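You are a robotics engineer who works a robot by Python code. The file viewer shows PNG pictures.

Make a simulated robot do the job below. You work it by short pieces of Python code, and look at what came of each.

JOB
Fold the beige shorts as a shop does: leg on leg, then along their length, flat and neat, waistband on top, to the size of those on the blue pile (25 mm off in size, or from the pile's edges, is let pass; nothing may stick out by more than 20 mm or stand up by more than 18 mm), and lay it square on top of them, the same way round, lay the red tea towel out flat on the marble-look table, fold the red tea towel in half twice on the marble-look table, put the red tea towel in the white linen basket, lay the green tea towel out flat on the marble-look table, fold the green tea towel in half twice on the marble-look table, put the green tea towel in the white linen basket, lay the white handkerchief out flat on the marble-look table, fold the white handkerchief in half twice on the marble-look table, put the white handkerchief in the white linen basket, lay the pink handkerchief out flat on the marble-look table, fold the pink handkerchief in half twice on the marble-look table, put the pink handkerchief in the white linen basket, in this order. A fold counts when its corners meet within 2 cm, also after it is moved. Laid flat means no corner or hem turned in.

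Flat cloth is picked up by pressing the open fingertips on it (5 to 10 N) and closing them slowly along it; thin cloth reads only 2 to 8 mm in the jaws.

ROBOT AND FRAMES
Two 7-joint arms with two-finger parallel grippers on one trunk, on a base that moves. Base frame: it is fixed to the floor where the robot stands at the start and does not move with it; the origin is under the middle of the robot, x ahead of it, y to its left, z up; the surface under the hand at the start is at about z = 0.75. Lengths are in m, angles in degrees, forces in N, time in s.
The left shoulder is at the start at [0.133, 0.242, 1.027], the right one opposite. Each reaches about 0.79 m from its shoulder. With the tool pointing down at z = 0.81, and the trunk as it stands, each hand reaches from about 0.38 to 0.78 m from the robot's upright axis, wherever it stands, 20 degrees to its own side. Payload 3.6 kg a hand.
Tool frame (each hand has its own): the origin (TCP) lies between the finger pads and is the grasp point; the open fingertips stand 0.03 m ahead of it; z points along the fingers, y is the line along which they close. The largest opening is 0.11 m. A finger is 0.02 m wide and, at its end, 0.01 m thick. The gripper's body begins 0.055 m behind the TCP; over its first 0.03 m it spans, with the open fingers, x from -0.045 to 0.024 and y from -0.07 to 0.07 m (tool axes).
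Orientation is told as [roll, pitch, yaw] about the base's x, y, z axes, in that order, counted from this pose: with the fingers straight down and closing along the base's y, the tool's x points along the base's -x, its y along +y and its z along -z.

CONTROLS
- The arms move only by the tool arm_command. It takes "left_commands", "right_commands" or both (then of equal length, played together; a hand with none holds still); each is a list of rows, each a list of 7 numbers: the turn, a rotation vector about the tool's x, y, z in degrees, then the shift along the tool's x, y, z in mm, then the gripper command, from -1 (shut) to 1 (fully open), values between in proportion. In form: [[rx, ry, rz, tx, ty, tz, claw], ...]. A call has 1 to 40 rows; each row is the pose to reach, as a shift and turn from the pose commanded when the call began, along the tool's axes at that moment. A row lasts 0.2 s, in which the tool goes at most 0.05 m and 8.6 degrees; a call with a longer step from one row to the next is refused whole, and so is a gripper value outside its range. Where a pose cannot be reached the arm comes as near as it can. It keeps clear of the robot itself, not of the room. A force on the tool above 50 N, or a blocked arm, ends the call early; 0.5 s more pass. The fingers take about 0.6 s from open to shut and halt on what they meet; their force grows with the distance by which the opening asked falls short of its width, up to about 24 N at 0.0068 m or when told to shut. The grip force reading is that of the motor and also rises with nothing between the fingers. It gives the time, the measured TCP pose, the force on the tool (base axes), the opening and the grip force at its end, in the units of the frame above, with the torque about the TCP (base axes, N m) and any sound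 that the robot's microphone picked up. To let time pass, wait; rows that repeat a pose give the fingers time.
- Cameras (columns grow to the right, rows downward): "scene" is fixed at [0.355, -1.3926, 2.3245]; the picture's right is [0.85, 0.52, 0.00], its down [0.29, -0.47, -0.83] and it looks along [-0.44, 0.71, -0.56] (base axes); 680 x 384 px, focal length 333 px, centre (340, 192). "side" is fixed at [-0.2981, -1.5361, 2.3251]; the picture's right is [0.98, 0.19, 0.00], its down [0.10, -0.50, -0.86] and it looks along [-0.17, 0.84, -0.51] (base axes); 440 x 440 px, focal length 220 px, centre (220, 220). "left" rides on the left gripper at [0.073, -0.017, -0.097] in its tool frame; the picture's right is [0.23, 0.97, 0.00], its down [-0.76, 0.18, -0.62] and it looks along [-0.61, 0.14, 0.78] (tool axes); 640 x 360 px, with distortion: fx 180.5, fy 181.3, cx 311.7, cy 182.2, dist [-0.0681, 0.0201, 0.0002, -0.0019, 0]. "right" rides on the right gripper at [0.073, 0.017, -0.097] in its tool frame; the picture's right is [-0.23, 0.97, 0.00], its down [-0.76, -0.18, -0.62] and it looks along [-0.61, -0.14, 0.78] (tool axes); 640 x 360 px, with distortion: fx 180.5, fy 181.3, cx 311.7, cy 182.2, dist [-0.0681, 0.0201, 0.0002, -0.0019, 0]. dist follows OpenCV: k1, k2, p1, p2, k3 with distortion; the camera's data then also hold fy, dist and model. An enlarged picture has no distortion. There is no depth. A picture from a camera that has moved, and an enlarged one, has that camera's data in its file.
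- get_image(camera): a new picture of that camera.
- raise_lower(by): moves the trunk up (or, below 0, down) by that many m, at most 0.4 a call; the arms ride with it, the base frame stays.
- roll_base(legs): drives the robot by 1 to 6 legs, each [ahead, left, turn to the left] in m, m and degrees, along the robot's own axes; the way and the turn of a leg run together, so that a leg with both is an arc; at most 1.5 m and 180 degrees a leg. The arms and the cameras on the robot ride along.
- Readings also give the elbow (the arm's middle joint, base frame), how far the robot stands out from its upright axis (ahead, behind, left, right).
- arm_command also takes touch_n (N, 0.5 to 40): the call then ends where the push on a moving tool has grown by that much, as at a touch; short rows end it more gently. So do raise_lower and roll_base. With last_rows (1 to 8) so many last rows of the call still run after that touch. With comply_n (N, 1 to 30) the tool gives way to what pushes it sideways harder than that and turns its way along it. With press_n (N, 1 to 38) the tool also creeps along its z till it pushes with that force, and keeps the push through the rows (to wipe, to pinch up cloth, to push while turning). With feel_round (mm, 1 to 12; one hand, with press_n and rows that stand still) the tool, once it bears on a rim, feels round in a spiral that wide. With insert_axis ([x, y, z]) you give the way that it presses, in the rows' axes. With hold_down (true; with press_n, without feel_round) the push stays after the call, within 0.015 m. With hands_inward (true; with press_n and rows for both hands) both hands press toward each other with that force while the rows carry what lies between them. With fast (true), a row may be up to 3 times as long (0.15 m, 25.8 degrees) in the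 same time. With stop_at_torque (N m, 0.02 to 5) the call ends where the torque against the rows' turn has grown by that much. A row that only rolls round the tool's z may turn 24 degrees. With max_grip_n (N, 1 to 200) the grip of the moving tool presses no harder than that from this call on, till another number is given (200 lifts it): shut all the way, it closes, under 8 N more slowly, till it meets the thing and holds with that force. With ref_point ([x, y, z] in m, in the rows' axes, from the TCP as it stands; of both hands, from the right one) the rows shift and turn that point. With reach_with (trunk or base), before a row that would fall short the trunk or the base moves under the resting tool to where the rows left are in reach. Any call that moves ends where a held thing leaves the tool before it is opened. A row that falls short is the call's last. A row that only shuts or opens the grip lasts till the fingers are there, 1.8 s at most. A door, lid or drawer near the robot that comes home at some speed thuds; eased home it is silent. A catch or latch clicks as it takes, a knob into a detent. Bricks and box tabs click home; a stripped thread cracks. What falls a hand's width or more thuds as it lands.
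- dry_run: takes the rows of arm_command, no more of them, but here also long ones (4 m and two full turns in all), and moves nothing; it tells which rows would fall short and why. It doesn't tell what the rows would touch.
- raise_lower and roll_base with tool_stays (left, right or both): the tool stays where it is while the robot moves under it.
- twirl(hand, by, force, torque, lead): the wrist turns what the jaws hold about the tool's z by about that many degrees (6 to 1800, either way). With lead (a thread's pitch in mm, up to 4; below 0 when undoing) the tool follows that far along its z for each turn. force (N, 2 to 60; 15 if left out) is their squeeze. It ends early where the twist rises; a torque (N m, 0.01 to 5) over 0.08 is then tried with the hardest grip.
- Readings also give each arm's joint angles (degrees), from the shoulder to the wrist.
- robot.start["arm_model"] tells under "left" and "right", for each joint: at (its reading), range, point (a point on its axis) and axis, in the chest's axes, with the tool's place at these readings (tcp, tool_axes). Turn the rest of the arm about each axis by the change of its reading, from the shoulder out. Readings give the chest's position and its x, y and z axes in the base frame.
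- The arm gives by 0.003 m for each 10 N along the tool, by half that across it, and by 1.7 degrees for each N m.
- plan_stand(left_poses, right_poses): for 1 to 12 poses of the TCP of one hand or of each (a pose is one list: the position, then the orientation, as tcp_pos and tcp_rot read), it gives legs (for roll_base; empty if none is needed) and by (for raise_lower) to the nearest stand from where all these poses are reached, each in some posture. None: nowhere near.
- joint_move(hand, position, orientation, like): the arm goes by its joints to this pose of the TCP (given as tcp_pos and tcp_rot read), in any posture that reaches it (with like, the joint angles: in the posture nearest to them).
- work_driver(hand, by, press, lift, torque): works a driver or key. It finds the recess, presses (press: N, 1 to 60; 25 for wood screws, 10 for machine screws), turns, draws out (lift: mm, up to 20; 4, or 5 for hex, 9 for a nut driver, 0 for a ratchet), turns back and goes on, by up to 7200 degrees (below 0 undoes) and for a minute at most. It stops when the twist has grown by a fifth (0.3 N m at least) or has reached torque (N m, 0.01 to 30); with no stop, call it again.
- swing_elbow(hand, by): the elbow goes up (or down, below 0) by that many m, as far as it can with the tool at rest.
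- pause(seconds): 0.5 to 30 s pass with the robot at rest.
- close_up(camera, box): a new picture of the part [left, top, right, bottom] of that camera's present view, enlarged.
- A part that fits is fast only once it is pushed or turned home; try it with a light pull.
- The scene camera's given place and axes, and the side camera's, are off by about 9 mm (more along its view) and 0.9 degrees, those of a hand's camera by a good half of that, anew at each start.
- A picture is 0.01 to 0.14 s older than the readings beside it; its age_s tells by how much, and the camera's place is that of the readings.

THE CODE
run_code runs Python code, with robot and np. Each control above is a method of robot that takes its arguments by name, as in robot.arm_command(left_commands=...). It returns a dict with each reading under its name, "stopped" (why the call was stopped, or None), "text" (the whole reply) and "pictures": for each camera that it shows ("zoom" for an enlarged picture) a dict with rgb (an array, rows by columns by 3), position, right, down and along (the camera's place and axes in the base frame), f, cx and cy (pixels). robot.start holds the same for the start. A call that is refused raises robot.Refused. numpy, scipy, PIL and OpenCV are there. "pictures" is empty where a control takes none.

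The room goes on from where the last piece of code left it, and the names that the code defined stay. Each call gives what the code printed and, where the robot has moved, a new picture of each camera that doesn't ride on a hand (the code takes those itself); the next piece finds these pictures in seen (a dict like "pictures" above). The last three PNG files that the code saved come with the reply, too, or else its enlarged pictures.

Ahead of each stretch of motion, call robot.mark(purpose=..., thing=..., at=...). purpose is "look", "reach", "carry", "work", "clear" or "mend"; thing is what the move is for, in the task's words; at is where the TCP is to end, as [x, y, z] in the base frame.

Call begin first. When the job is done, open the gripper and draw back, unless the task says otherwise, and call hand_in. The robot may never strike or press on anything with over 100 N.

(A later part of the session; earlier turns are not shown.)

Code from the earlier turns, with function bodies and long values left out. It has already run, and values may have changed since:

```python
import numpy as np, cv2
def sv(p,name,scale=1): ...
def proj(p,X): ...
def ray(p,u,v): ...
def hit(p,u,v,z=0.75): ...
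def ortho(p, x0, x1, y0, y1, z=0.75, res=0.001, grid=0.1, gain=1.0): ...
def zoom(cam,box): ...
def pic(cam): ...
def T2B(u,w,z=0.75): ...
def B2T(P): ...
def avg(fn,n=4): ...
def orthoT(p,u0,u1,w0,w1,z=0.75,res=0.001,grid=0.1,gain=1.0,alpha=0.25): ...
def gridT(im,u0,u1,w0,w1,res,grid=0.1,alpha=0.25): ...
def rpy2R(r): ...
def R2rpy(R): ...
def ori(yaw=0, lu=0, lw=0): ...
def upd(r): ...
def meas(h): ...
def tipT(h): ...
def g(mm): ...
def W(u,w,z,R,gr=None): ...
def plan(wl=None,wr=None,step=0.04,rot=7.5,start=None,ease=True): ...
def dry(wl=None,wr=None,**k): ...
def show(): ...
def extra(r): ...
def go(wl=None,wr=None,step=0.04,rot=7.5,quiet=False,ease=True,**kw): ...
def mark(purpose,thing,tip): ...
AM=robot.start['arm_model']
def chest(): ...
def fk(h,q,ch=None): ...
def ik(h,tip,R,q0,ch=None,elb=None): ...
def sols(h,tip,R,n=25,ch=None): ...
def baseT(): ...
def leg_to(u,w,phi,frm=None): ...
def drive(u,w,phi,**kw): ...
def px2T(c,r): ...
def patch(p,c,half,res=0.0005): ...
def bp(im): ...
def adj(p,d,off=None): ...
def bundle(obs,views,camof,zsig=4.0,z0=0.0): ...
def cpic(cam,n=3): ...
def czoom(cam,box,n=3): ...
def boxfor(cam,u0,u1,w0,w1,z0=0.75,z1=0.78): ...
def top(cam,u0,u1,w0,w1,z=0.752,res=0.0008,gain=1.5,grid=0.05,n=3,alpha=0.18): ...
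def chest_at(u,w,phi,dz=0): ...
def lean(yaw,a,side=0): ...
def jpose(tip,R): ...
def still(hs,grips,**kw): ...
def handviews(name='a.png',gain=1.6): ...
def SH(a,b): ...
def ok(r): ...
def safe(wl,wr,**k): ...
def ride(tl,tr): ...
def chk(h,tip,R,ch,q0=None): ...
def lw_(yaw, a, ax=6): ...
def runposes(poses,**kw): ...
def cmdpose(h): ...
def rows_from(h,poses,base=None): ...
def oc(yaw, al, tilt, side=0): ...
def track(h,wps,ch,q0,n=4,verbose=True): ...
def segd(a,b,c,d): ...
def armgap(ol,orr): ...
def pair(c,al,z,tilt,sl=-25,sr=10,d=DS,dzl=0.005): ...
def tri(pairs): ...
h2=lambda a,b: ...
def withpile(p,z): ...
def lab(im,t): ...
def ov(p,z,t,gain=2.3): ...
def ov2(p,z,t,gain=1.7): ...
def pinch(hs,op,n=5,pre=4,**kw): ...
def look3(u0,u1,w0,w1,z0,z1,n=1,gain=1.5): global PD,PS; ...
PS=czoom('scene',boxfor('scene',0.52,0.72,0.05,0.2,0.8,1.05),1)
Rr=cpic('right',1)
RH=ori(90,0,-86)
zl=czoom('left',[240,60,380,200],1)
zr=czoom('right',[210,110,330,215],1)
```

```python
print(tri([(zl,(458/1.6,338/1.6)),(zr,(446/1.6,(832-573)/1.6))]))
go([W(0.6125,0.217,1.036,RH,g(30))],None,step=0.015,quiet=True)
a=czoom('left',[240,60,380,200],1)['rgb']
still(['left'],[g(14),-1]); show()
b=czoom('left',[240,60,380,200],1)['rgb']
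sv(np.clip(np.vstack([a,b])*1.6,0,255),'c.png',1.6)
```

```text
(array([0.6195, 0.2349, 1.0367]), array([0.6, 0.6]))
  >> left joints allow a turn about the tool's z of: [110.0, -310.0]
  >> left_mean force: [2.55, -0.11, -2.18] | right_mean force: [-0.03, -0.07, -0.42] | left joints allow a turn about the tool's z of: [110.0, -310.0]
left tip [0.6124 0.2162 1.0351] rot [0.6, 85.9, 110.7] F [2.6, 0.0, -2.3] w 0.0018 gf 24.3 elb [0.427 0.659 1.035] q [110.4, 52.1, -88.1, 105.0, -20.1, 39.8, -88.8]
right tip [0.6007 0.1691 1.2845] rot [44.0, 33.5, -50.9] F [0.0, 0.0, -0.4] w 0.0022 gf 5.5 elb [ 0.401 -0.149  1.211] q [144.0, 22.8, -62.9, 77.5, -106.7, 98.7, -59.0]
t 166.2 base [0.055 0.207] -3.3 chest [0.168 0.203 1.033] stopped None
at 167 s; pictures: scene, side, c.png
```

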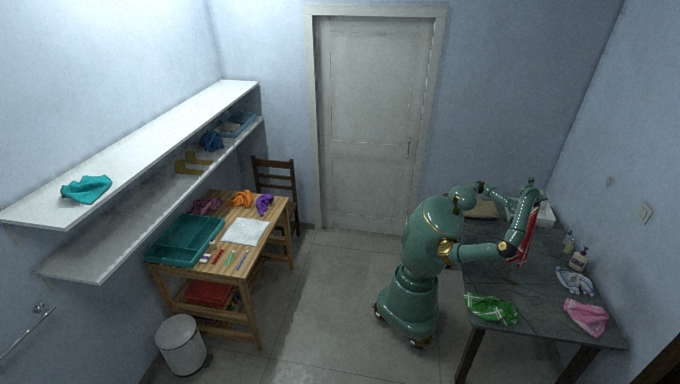

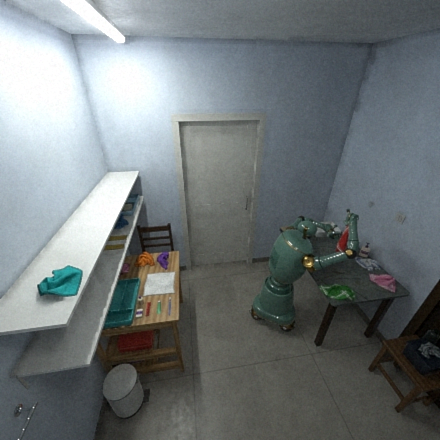

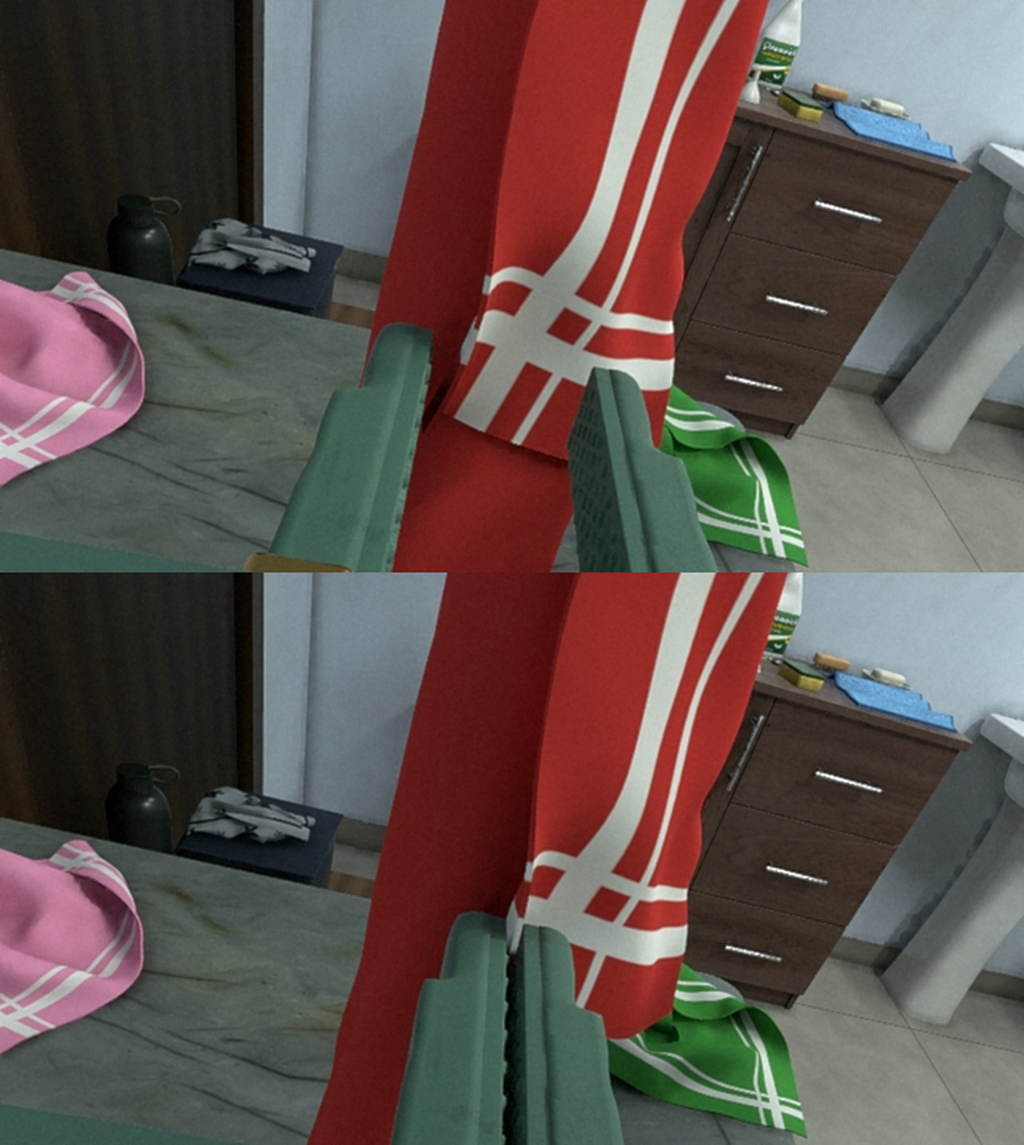

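```python
wl=[W(0.625,0.245,1.06,ori(90,8,-72),-1),W(0.655,0.285,1.13,ori(90,22,-48),-1),W(0.70,0.295,1.21,ori(90,40,-25),-1)]
wr=[W(0.62,0.13,1.265,ori(-150,38,36),-1),W(0.655,0.085,1.24,ori(-212,40,30),-1),W(0.685,0.053,1.21,ori(-270,40,25),-1)]
res=plan(wl,wr,step=0.025,rot=7); print(np.round([np.linalg.norm(a[0]-b[0]) for a,b in zip(res['left'],res['right'])],3))
mark('work','red tea towel',(0.70,0.295,1.21))
safe(wl,wr,step=0.025,rot=7)
look3(0.6,0.78,0.0,0.35,0.78,1.25)
Ll=cpic('left',1);Rr=cpic('right',1); sv(np.clip(np.vstack([Ll['rgb'][:240],Rr['rgb'][:240]])*1.4,0,255),'c.png',2)
```

```text
[0.254 0.252 0.25  0.248 0.246 0.243 0.241 0.238 0.236 0.234 0.233 0.231
 0.229 0.228 0.227 0.227 0.228 0.228 0.229 0.23  0.231 0.232 0.234 0.236
 0.238 0.241 0.242]
dry 27 rows: every row is in reach
  >> left joints allow a turn about the tool's z of: [110.0, -230.0] | right joints allow a turn about the tool's z of: [80.0, -280.0]
left tip [0.7    0.2946 1.2098] rot [-42.7, 22.7, 100.8] F [0.9, 1.1, -1.2] w 0.0018 gf 23.7 elb [0.387 0.578 1.24 ] q [160.0, 32.6, -104.7, 80.6, -88.4, 78.5, -58.8]
right tip [0.6852 0.0531 1.2093] rot [-42.7, -23.0, 119.2] F [0.0, -0.2, -0.1] w 0.0022 gf 5.2 elb [ 0.427 -0.182  1.141] q [128.7, 28.4, -53.3, 78.9, -133.5, 114.1, 102.5]
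t 172.8 base [0.055 0.207] -3.3 chest [0.168 0.203 1.033] stopped None
at 174 s; pictures: scene, side, a.png, b.png, c.png
```

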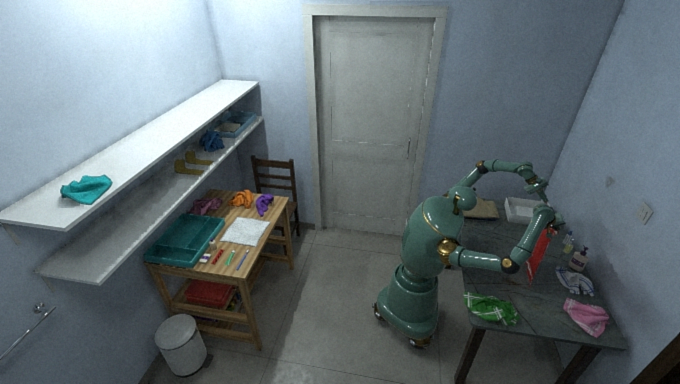

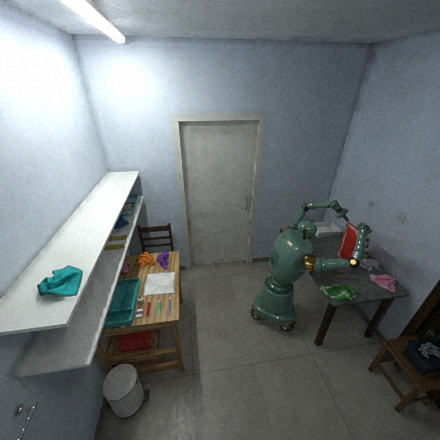

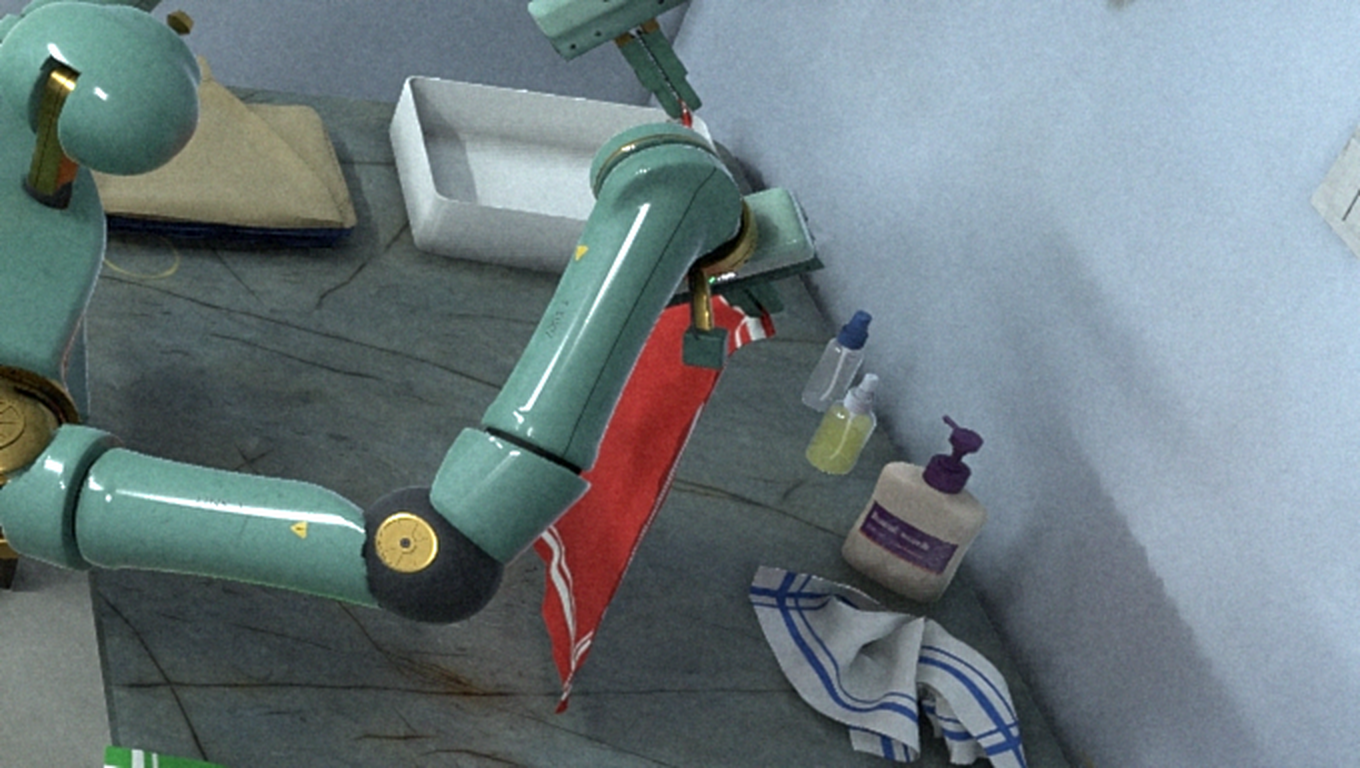

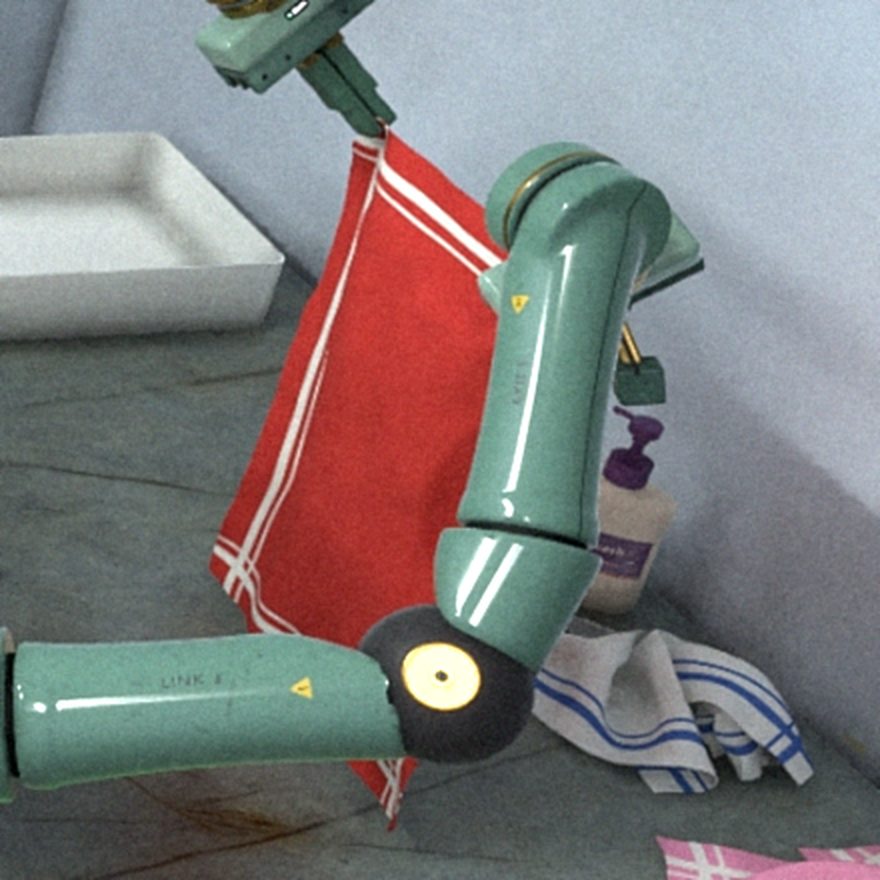

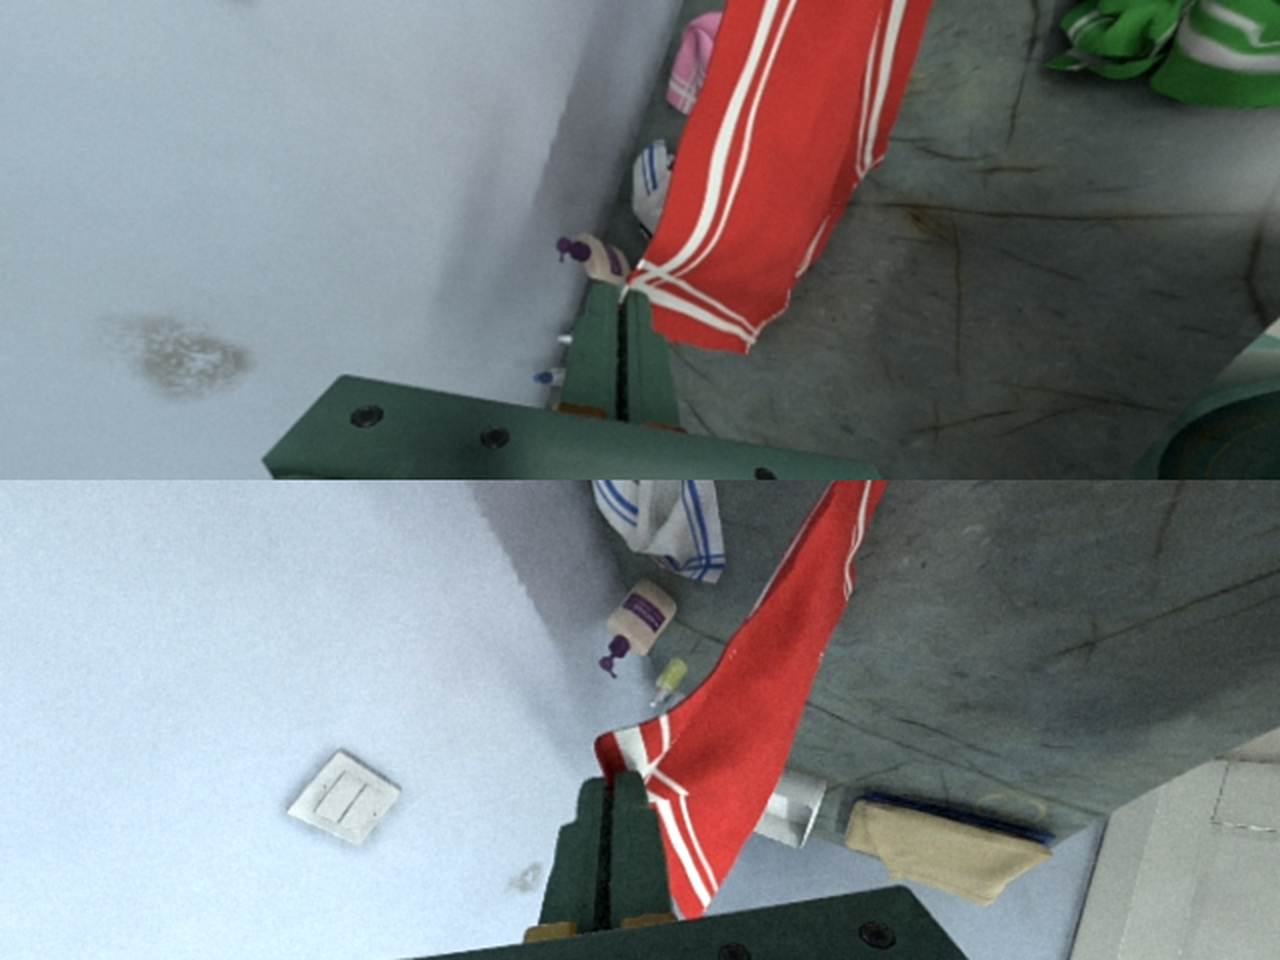

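```python
print(tri([(PS,h2(561,712)),(PD,h2(392,828))]), tri([(Ll,h2(885,157)),(PD,h2(212,562))]))
mark('carry','red tea towel',(0.62,0.44,1.21))
drive(-0.02,0.33,0)
def pr(c,al,z,tilt,d,yl=90,yr=-90,sl=-20,sr=20,dzl=0.004):
    a=np.radians(al); n=np.array([-np.sin(a),np.cos(a)]); c=np.array(c)
    return W(*(c+n*d/2),z+dzl,oc(yl,al,tilt,sl),-1),W(*(c-n*d/2),z,oc(yr,al,tilt,sr),-1)
k=dict(d=0.250,yr=-270,sl=-18,sr=18)
lay=[pr((0.76,0.32),0,1.19,55,**k),pr((0.80,0.32),0,1.155,58,**k),pr((0.76,0.32),0,1.11,55,**k),pr((0.60,0.32),0,0.935,48,**k),pr((0.49,0.32),0,0.815,46,**k),pr((0.44,0.32),0,0.768,45,**k)]
r=dry([p[0] for p in lay],[p[1] for p in lay],step=0.03)
```

```text
(array([0.6719, 0.0346, 0.7715]), array([0.4, 0.4])) (array([0.6055, 0.1279, 0.9493]), array([54.3, 54.3]))
left tip [0.622  0.4566 1.2093] rot [-42.5, 22.7, 104.1] F [1.2, 1.3, -1.1] w 0.0018 gf 23.9 elb [0.293 0.721 1.239] q [160.0, 32.5, -104.7, 80.3, -88.3, 78.5, -59.0]
right tip [0.6203 0.2144 1.209 ] rot [-42.7, -23.0, 122.1] F [0.7, -0.6, -0.4] w 0.0022 gf 5.2 elb [ 0.375 -0.034  1.142] q [128.9, 28.4, -53.5, 79.1, -133.7, 114.3, 102.9]
t 175.6 base [-0.022  0.337] -0.2 chest [0.096 0.335 1.032] stopped None
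dry 26 rows: left hand would fall short: row 22, 23, 24, 25, 26 (row 22: joint 5 at its end (1 is at the shoulder); short by 0.015 m and 0.0 degrees; the last pose is in reach with the trunk moved by 0.05 m; with reach_with the robot looks for a place from which the rows are in reach)
right hand would fall short: row 22, 23, 24, 25, 26 (row 22: joint 5 at its end (1 is at the shoulder); short by 0.01 m and 0.0 degrees; the last pose is in reach with the trunk moved by 0.05 m; with reach_with the robot looks for a place from which the rows are in reach)
at 176 s; pictures: scene, side
```

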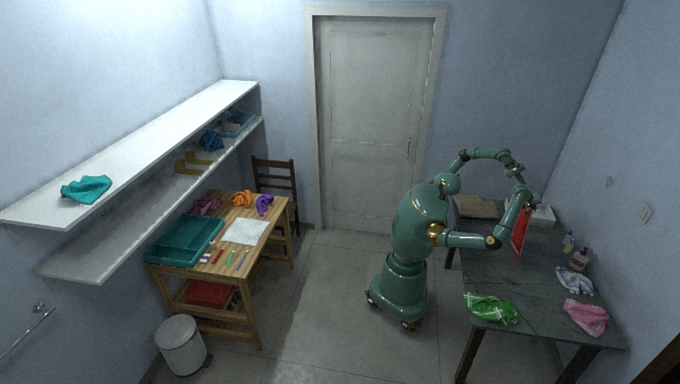

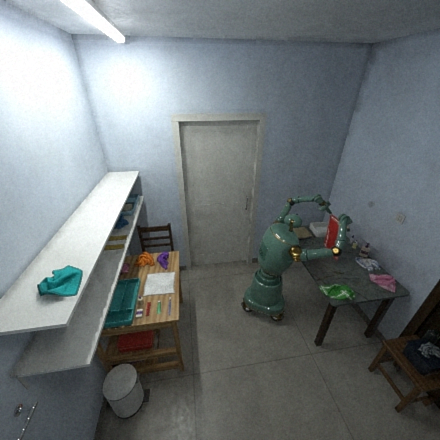

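```python
def mk(tend,s,wc=0.34,uend=0.425):
    k=dict(d=0.250,yr=-270); 
    return [pr((0.78,wc),0,1.225,58,sl=-20,sr=20,**k),pr((0.83,wc),0,1.20,62,sl=-15,sr=15,**k),pr((0.795,wc),0,1.16,58,sl=-15,sr=15,**k),pr((0.62,wc),0,0.97,45,sl=-22,sr=22,**k),pr((uend+0.06,wc),0,0.825,tend+3,sl=-s,sr=s,**k),pr((uend,wc),0,0.768,tend,sl=-s,sr=s,**k)]
for tend,s in[(40,35),(32,30),(25,25)]:
    lay=mk(tend,s); r=dry([p[0] for p in lay],[p[1] for p in lay],step=0.03)
```

```text
dry 28 rows: left hand would fall short: row 27, 28 (row 27: joint 4, 5 at its end (1 is at the shoulder); short by 0.03 m and 1.0 degrees; the last pose is in reach with the trunk moved by 0.05 m; with reach_with the robot looks for a place from which the rows are in reach)
right hand would fall short: row 27, 28 (row 27: joint 4 at its end (1 is at the shoulder); short by 0.03 m and 1.0 degrees; the last pose is in reach with the trunk moved by 0.05 m; with reach_with the robot looks for a place from which the rows are in reach)
dry 28 rows: left hand would fall short: row 27, 28 (row 27: joint 4 at its end (1 is at the shoulder); short by 0.018 m and 1.0 degrees; the last pose is in reach with the trunk moved by 0.05 m; with reach_with the robot looks for a place from which the rows are in reach)
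right hand would fall short: row 27, 28 (row 27: joint 4 at its end (1 is at the shoulder); short by 0.018 m and 1.0 degrees; the last pose is in reach with the trunk moved by 0.05 m; with reach_with the robot looks for a place from which the rows are in reach)
dry 28 rows: left hand would fall short: row 28 (row 28: joint 4 at its end (1 is at the shoulder); short by 0.005 m and 0.0 degrees; the last pose is in reach with the trunk moved by 0.05 m; with reach_with the robot looks for a place from which the rows are in reach)
at 181 s; pictures: scene, side
```

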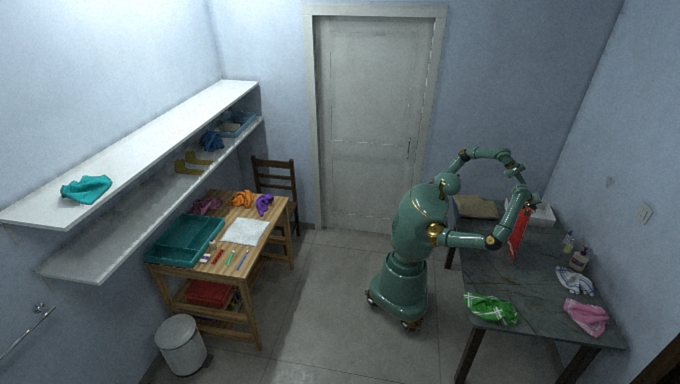

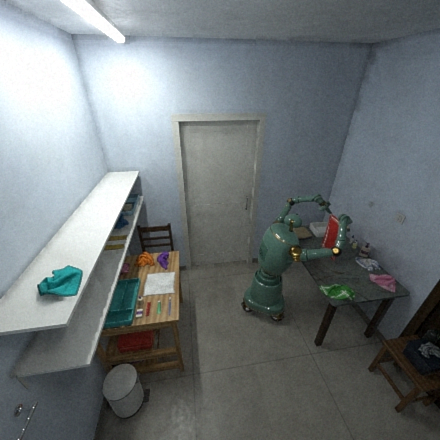

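```python
import inspect
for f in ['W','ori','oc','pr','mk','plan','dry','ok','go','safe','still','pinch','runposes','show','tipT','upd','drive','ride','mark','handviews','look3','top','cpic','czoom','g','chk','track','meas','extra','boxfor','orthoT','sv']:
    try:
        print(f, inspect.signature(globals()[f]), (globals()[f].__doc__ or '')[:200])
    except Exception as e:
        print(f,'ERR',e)
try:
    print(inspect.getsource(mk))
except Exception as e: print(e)
show()
```

```text
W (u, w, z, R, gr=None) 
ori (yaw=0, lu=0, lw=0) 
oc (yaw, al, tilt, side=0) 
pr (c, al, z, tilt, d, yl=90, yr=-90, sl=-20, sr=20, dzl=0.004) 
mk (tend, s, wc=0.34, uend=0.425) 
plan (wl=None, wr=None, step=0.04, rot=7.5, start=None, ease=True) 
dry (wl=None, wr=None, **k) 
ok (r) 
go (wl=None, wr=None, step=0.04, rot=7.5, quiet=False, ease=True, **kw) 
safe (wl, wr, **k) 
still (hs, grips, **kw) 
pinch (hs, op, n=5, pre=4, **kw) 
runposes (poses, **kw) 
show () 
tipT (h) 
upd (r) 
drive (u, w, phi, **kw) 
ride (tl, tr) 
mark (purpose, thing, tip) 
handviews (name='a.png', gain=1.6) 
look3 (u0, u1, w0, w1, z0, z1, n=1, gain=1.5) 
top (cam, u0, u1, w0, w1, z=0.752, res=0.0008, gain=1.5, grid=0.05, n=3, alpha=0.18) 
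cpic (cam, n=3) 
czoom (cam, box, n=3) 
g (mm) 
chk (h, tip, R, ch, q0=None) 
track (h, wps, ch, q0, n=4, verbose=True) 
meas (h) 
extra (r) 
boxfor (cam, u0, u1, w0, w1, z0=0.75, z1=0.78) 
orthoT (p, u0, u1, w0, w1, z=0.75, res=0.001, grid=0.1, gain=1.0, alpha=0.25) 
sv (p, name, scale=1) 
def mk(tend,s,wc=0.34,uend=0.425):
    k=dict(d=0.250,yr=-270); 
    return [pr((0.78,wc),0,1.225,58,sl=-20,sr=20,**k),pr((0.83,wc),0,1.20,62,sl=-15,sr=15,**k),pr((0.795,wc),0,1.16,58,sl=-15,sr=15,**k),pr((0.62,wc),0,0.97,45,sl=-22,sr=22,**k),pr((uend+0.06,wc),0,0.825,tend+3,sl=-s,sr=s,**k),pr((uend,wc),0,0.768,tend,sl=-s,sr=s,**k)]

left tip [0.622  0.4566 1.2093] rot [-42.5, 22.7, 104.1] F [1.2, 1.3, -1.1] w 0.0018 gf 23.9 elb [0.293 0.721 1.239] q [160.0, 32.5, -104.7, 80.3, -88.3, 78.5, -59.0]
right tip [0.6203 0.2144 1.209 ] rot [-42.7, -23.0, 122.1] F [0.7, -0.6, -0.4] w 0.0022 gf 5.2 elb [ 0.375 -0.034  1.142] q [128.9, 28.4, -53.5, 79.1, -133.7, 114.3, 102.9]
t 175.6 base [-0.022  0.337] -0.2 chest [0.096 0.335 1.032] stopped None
at 181 s; pictures: none, as the robot has not moved
```

```python
look3(0.3,1.1,-0.27,0.94,0.75,1.25)
handviews('c.png')
```

```text
at 181 s; pictures: a.png, b.png, c.png
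```

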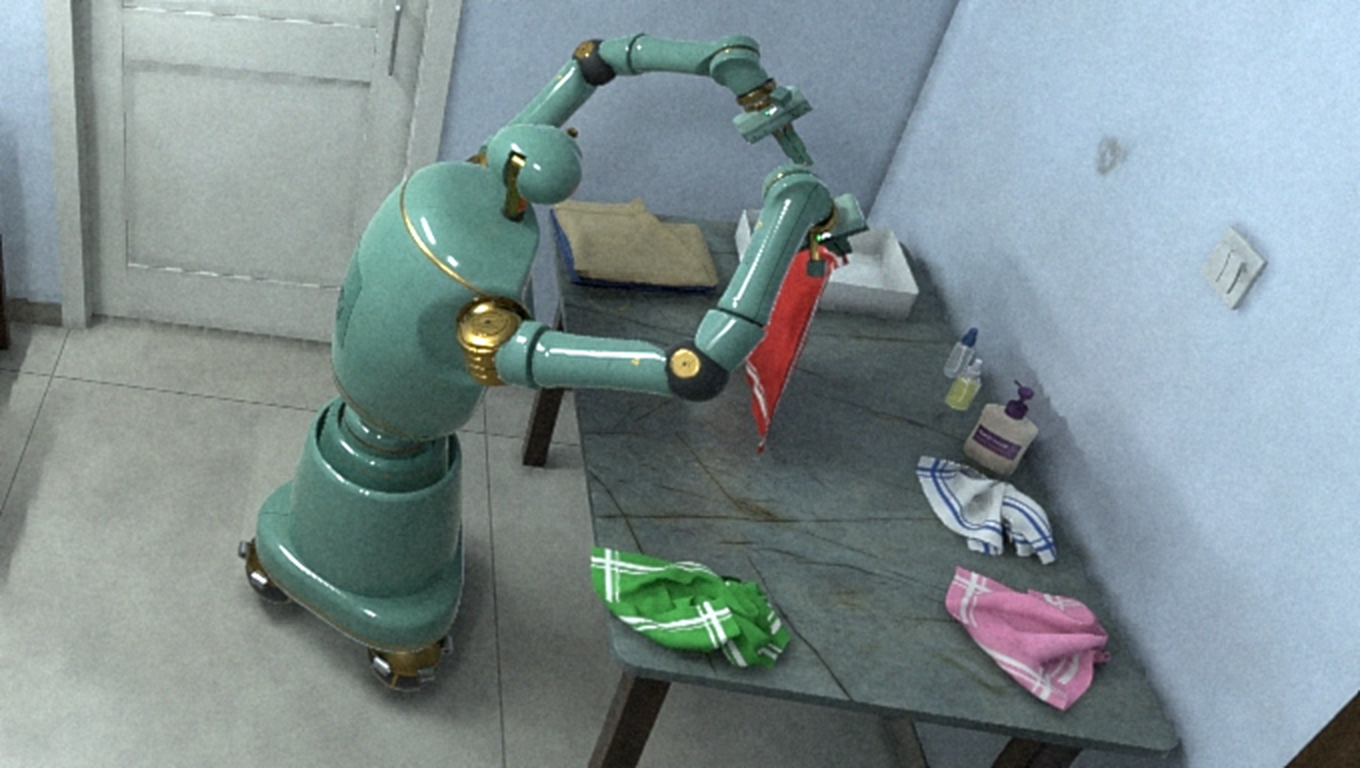

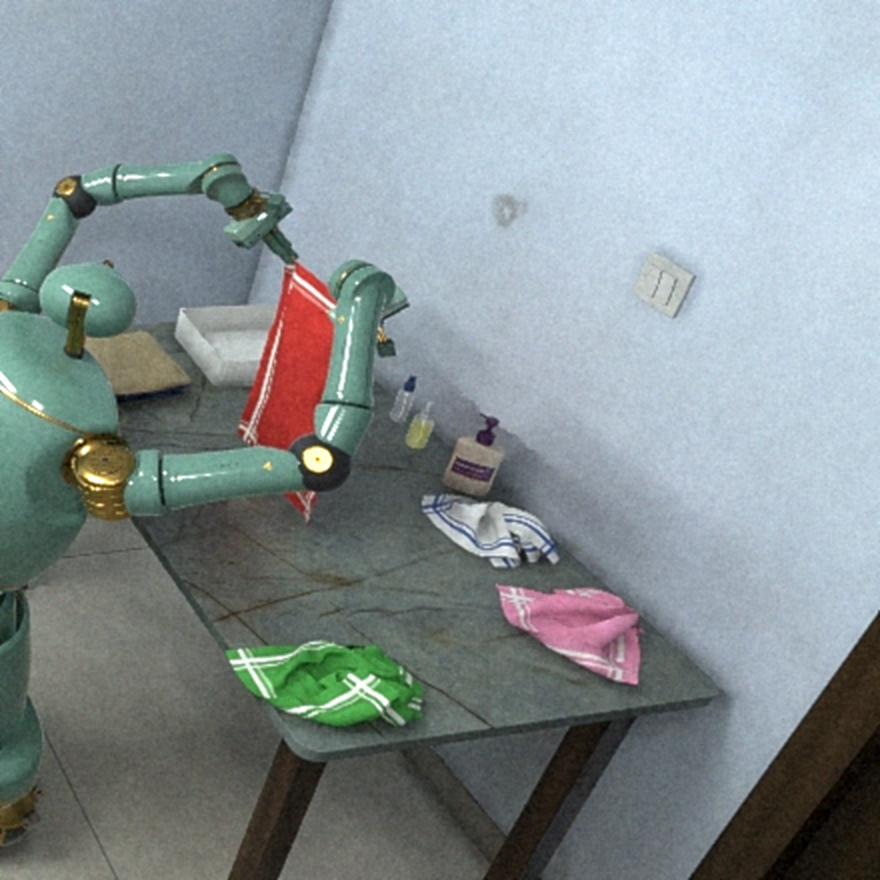

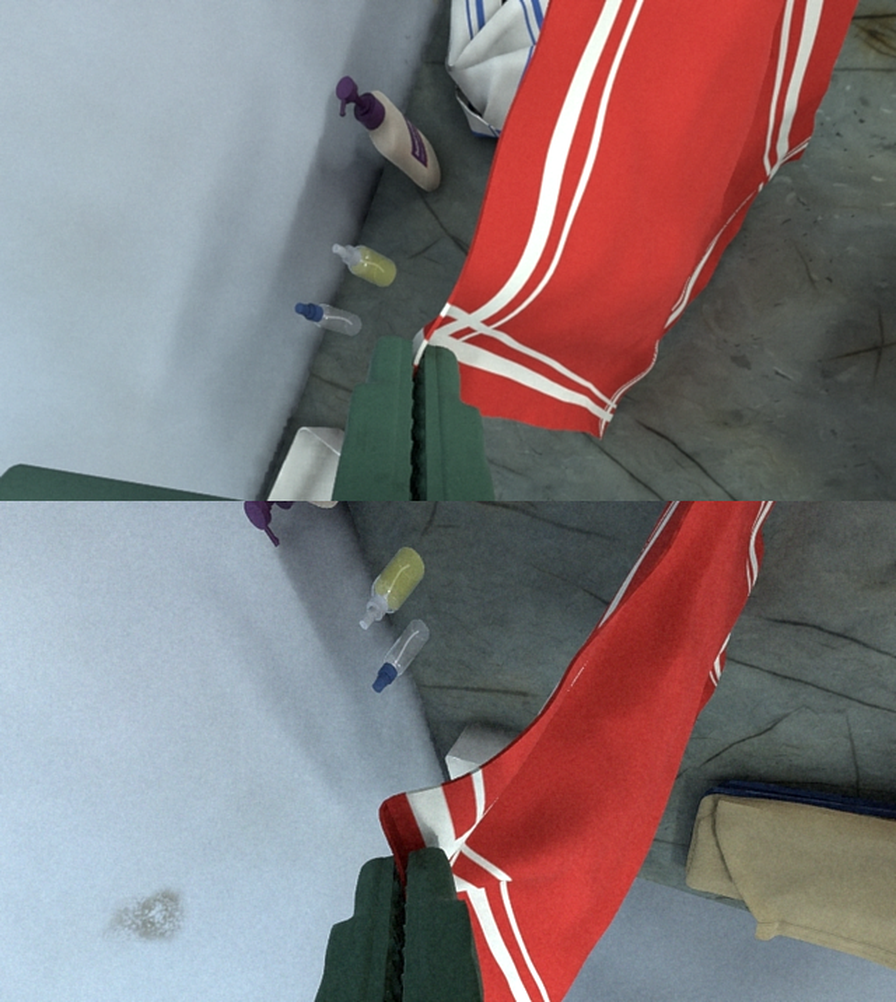

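```python
print(tri([(PS,h2(760,450)),(PD,h2(308,521))]))
k=dict(d=0.250,yr=-270); wc=0.35
lay=[pr((0.77,wc),0,1.222,57,sl=-20,sr=22,**k),pr((0.825,wc),0,1.20,62,sl=-15,sr=18,**k),pr((0.785,wc),0,1.16,58,sl=-15,sr=18,**k),pr((0.63,wc),0,0.99,47,sl=-22,sr=27,**k),pr((0.495,wc),0,0.85,42,sl=-28,sr=33,**k)]
r=dry([p[0] for p in lay],[p[1] for p in lay])
lay2=lay+[pr((0.465,wc),0,0.772,40,sl=-28,sr=33,**k)]
r=dry([p[0] for p in lay2],[p[1] for p in lay2])
```

```text
(array([0.606 , 0.1917, 0.782 ]), array([1.7, 1.7]))
dry 19 rows: every row is in reach
dry 21 rows: every row is in reach
at 181 s; pictures: scene, side
```

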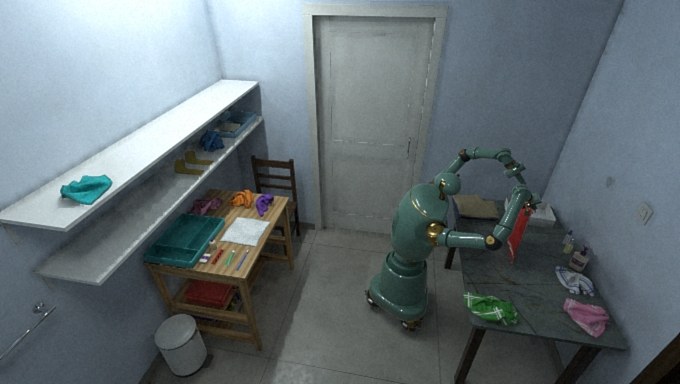

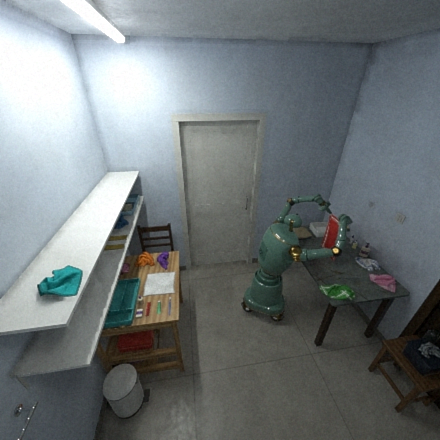

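```python
lay=[pr((0.77,wc),0,1.222,57,sl=-20,sr=22,**k),pr((0.828,wc),0,1.203,63,sl=-15,sr=18,**k),pr((0.78,wc),0,1.168,58,sl=-15,sr=18,**k),pr((0.63,wc),0,1.01,47,sl=-22,sr=27,**k),pr((0.49,wc),0,0.862,42,sl=-28,sr=33,**k)]
mark('work','red tea towel: lay it out flat',(0.39,wc,0.772))
r=safe([p[0] for p in lay],[p[1] for p in lay])
look3(0.3,0.95,0.1,0.6,0.75,0.9)
handviews('c.png')
```

```text
dry 19 rows: every row is in reach
  >> left joints allow a turn about the tool's z of: [180.0, -250.0] | right joints allow a turn about the tool's z of: [70.0, -360.0]
left tip [0.4894 0.4764 0.8658] rot [-45.8, 20.2, 90.6] F [1.2, 1.2, -0.9] w 0.0018 gf 23.8 elb [0.267 0.848 1.067] q [128.1, 64.4, -115.5, 143.4, -147.4, 52.9, -16.1]
right tip [0.4886 0.2263 0.8627] rot [-46.9, -23.6, 133.2] F [0.1, -0.2, 0.1] w 0.0022 gf 4.8 elb [ 0.27  -0.15   0.909] q [66.3, 55.6, -49.3, 141.8, -150.5, 77.6, 132.4]
t 185.3 base [-0.022  0.337] -0.2 chest [0.095 0.336 1.032] stopped None
at 186 s; pictures: scene, side, a.png, b.png, c.png
```

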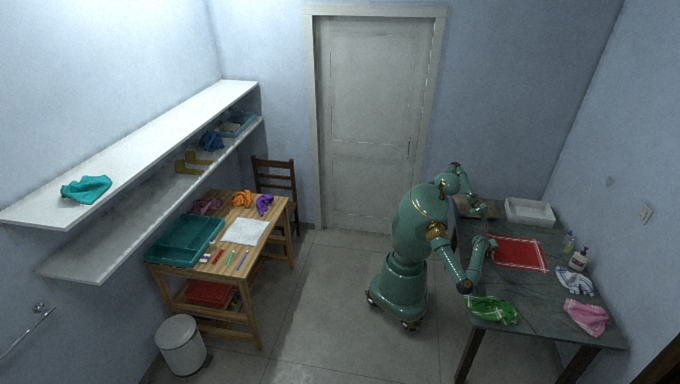

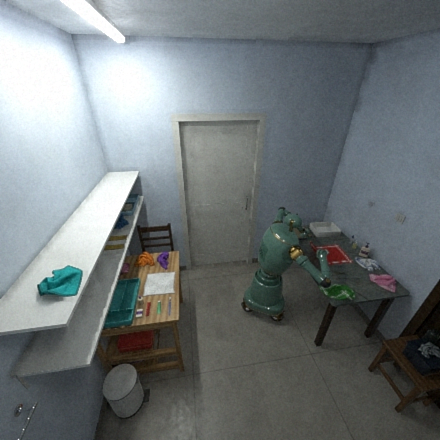

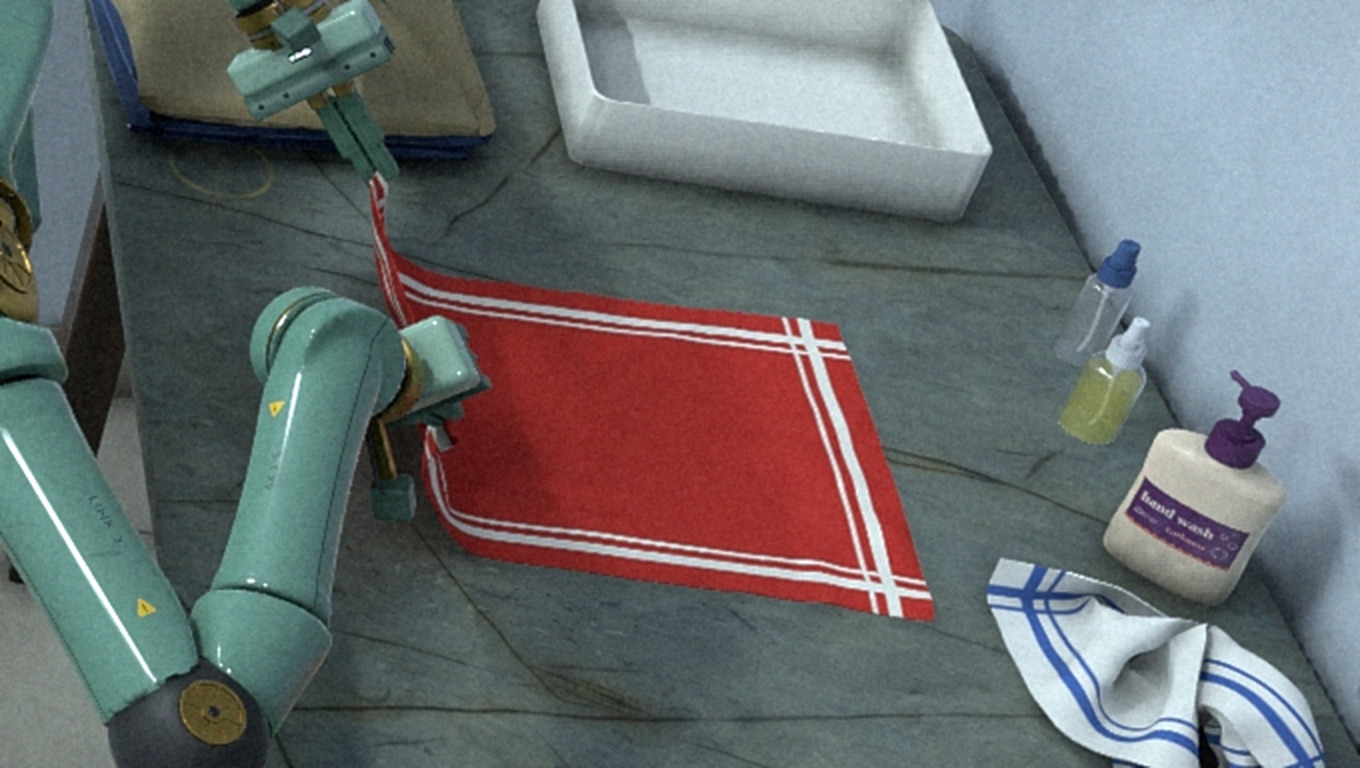

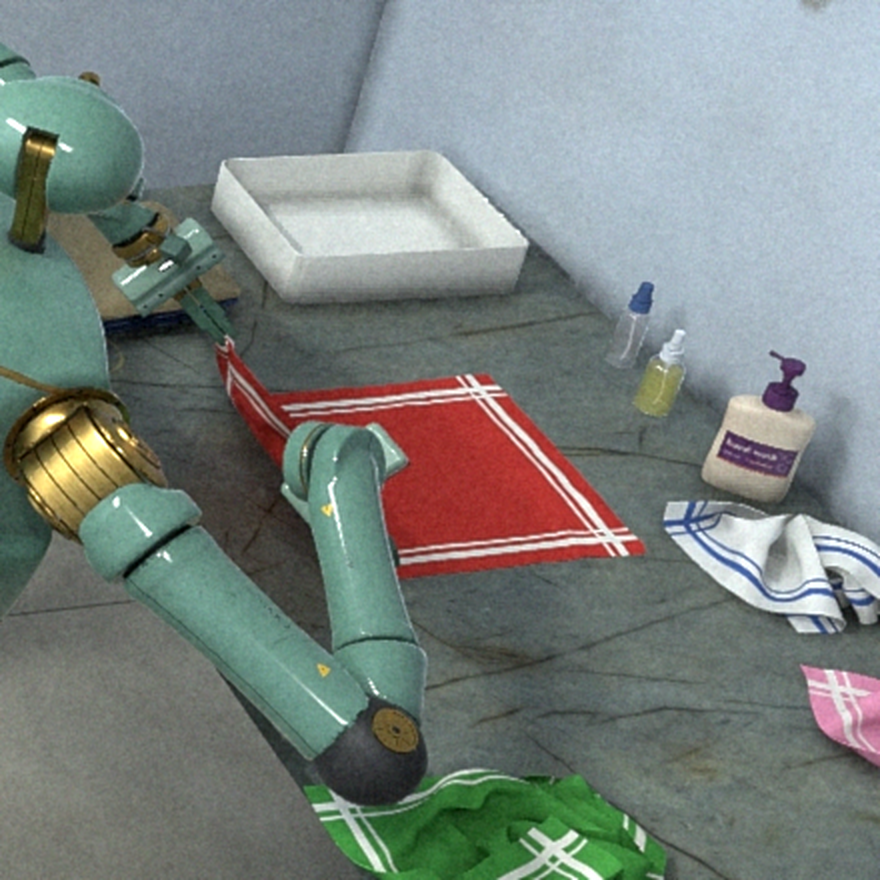

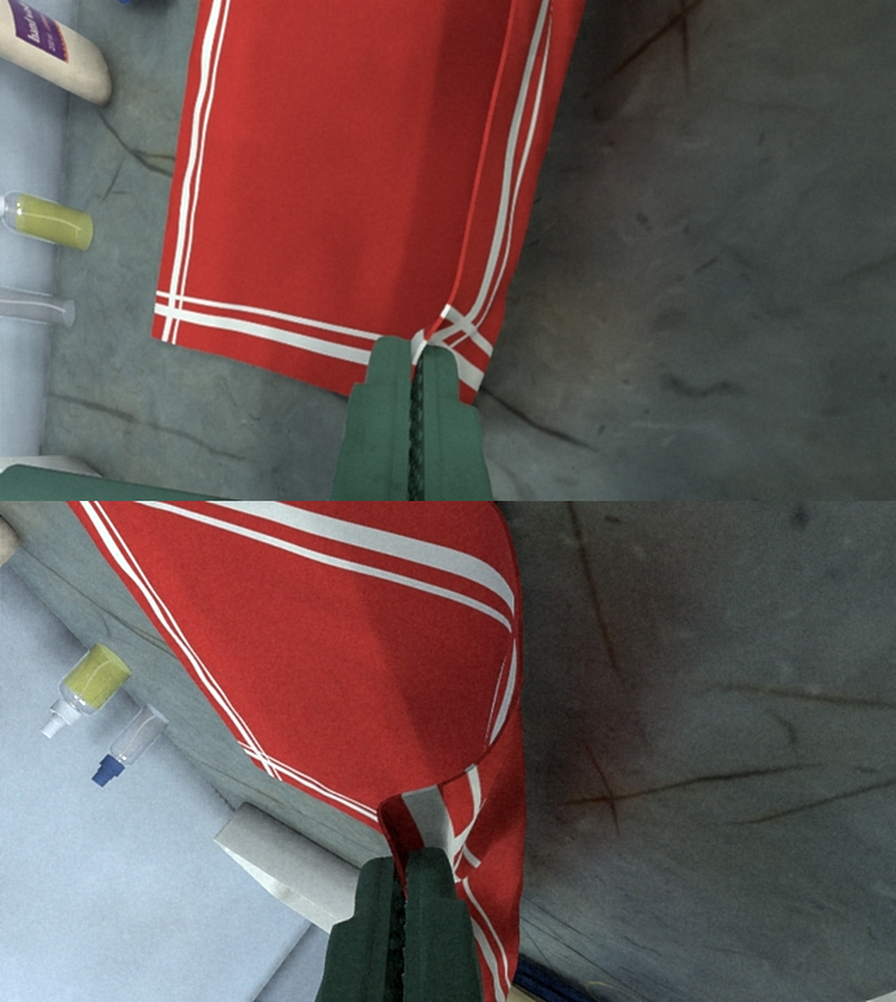

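```python
for p,uv in ((PS,(836,324)),(PS,(934,621)),(PD,(490,375)),(PD,(647,554))):
    print(hit(p,h2(*uv),0.752))
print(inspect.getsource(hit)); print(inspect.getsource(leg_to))
```

```text
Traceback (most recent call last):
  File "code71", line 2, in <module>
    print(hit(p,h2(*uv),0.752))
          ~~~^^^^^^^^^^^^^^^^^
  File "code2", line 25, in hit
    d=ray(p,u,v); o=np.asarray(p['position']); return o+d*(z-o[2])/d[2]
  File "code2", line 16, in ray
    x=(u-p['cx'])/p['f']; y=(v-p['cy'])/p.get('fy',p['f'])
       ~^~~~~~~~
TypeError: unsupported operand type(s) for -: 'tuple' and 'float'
at 186 s; pictures: none, as the robot has not moved
```

```python
def hT(p,uv,z=0.752): return B2T(hit(p,*h2(*uv),z))
for p,uv in ((PS,(836,324)),(PS,(934,621)),(PD,(490,375)),(PD,(647,554))):
    print(hT(p,uv))
```

```text
[0.85079766 0.50071565 0.752     ]
[0.83314287 0.18988254 0.752     ]
[0.85051314 0.49702346 0.752     ]
[0.83034293 0.18708559 0.752     ]
at 186 s; pictures: none, as the robot has not moved
```

```python
def prg(c,z,tilt,d,gr,sl,sr,yl=90,yr=-270,al=0):
    a,b=pr(c,al,z,tilt,d,yl=yl,yr=yr,sl=sl,sr=sr); return (a[0],a[1],gr),(b[0],b[1],gr)
def LR(ps): return [p[0] for p in ps],[p[1] for p in ps]
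def fin(o):
    return [prg((0.43+o,wc),0.805,42,0.254,-1,-25,22),prg((0.397+o,wc),0.772,40,0.256,-1,-25,20)], [prg((0.394+o,wc),0.774,39,0.256,g(18),-25,20),prg((0.37+o,wc),0.780,30,0.27,g(22),-22,18),prg((0.37+o,wc),0.82,20,0.29,g(36),-15,15),prg((0.47+o,wc),0.88,10,0.30,g(40),-5,5)]
a,b=fin(0.068); r=dry(*LR(a+b))
```

```text
dry 11 rows: left hand would fall short: row 3, 5, 6 (row 3: joint 4, 5 at its end (1 is at the shoulder); short by 0.006 m and 0.0 degrees; another posture of the arm reaches the last pose; with reach_with the robot looks for a place from which the rows are in reach)
right hand would fall short: row 2, 3, 4, 5 (row 2: joint 5 at its end (1 is at the shoulder); short by 0.008 m and 2.0 degrees; another posture of the arm reaches the last pose; with reach_with the robot looks for a place from which the rows are in reach)
at 186 s; pictures: scene, side
```

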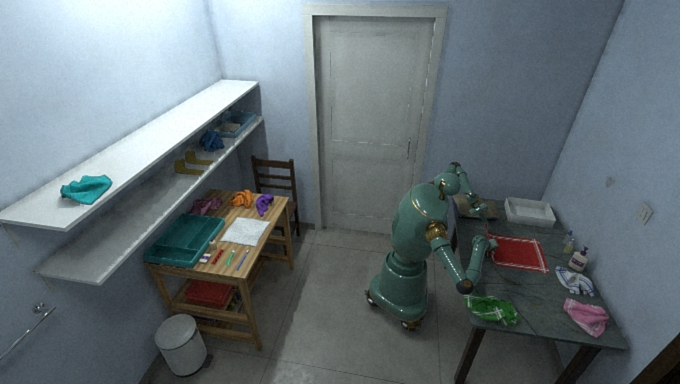

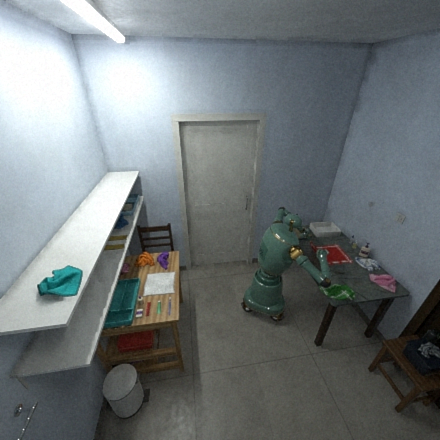

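```python
def fin(o,u=0.395):
    return [prg((u+0.035+o,wc),0.805,42,0.254,-1,-28,30),prg((u+o,wc),0.772,39,0.256,-1,-28,30)], [prg((u-0.003+o,wc),0.774,38,0.256,g(18),-28,30),prg((u-0.025+o,wc),0.781,28,0.275,g(22),-28,28),prg((u-0.02+o,wc),0.82,18,0.29,g(36),-22,22),prg((u+0.1+o,wc),0.88,10,0.30,g(40),-8,8)]
for o in (0.07,0.08,0.09):
    a,b=fin(o); r=dry(*LR(a+b))
print(AM['right']['range'])
```

```text
dry 12 rows: every row is in reach
dry 12 rows: every row is in reach
dry 12 rows: every row is in reach
[[-66.0, 170.0], [-23.0, 147.0], [-147.0, 147.0], [2.0, 144.0], [-164.0, 164.0], [-164.0, 164.0], [-172.0, 172.0]]
at 186 s; pictures: scene, side
```

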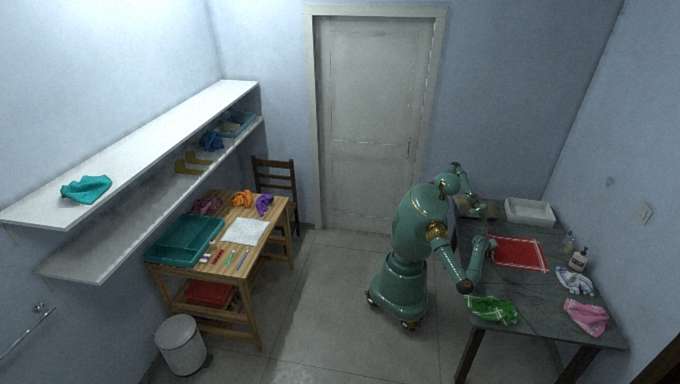

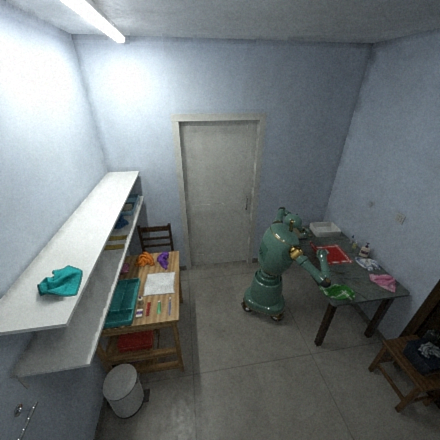

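```python
mark('work','red tea towel: lay it out flat',(0.395,wc,0.772))
drive(-0.095,0.337,-0.2,tool_stays='both')
a,b=fin(0.0)
r=safe(*LR(a),step=0.03)
look3(0.3,0.95,0.1,0.6,0.75,0.85)
handviews('c.png')
```

```text
left tip [0.4888 0.4772 0.8663] rot [-45.9, 20.2, 90.5] F [0.8, 1.1, -0.8] w 0.0018 gf 23.9 elb [0.222 0.827 1.076] q [126.8, 57.5, -115.1, 127.2, -136.6, 43.5, -22.7]
right tip [0.4873 0.2272 0.8632] rot [-46.9, -23.5, 133.3] F [-0.2, -0.2, -0.1] w 0.0022 gf 5.7 elb [ 0.224 -0.126  0.905] q [70.1, 49.0, -49.7, 125.7, -144.6, 74.4, 122.5]
t 187.6 base [-0.094  0.338] 0.0 chest [0.019 0.336 1.033] stopped None
dry 6 rows: every row is in reach
  >> left joints allow a turn about the tool's z of: [150.0, -240.0] | right joints allow a turn about the tool's z of: [50.0, -320.0]
left tip [0.3956 0.477  0.7758] rot [-42.5, 21.4, 91.4] F [1.5, -0.2, -0.9] w 0.0018 gf 23.9 elb [0.188 0.85  0.989] q [96.5, 65.6, -102.3, 141.3, -163.8, 54.2, -18.0]
right tip [0.3948 0.2221 0.7719] rot [-43.0, -23.2, 130.0] F [-0.5, 1.3, 0.0] w 0.0022 gf 5.4 elb [ 0.16  -0.151  0.875] q [52.0, 55.9, -54.3, 140.2, -163.2, 70.7, 135.2]
t 189.6 base [-0.094  0.338] 0.0 chest [0.02  0.336 1.033] stopped None
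at 190 s; pictures: scene, side, a.png, b.png, c.png
```

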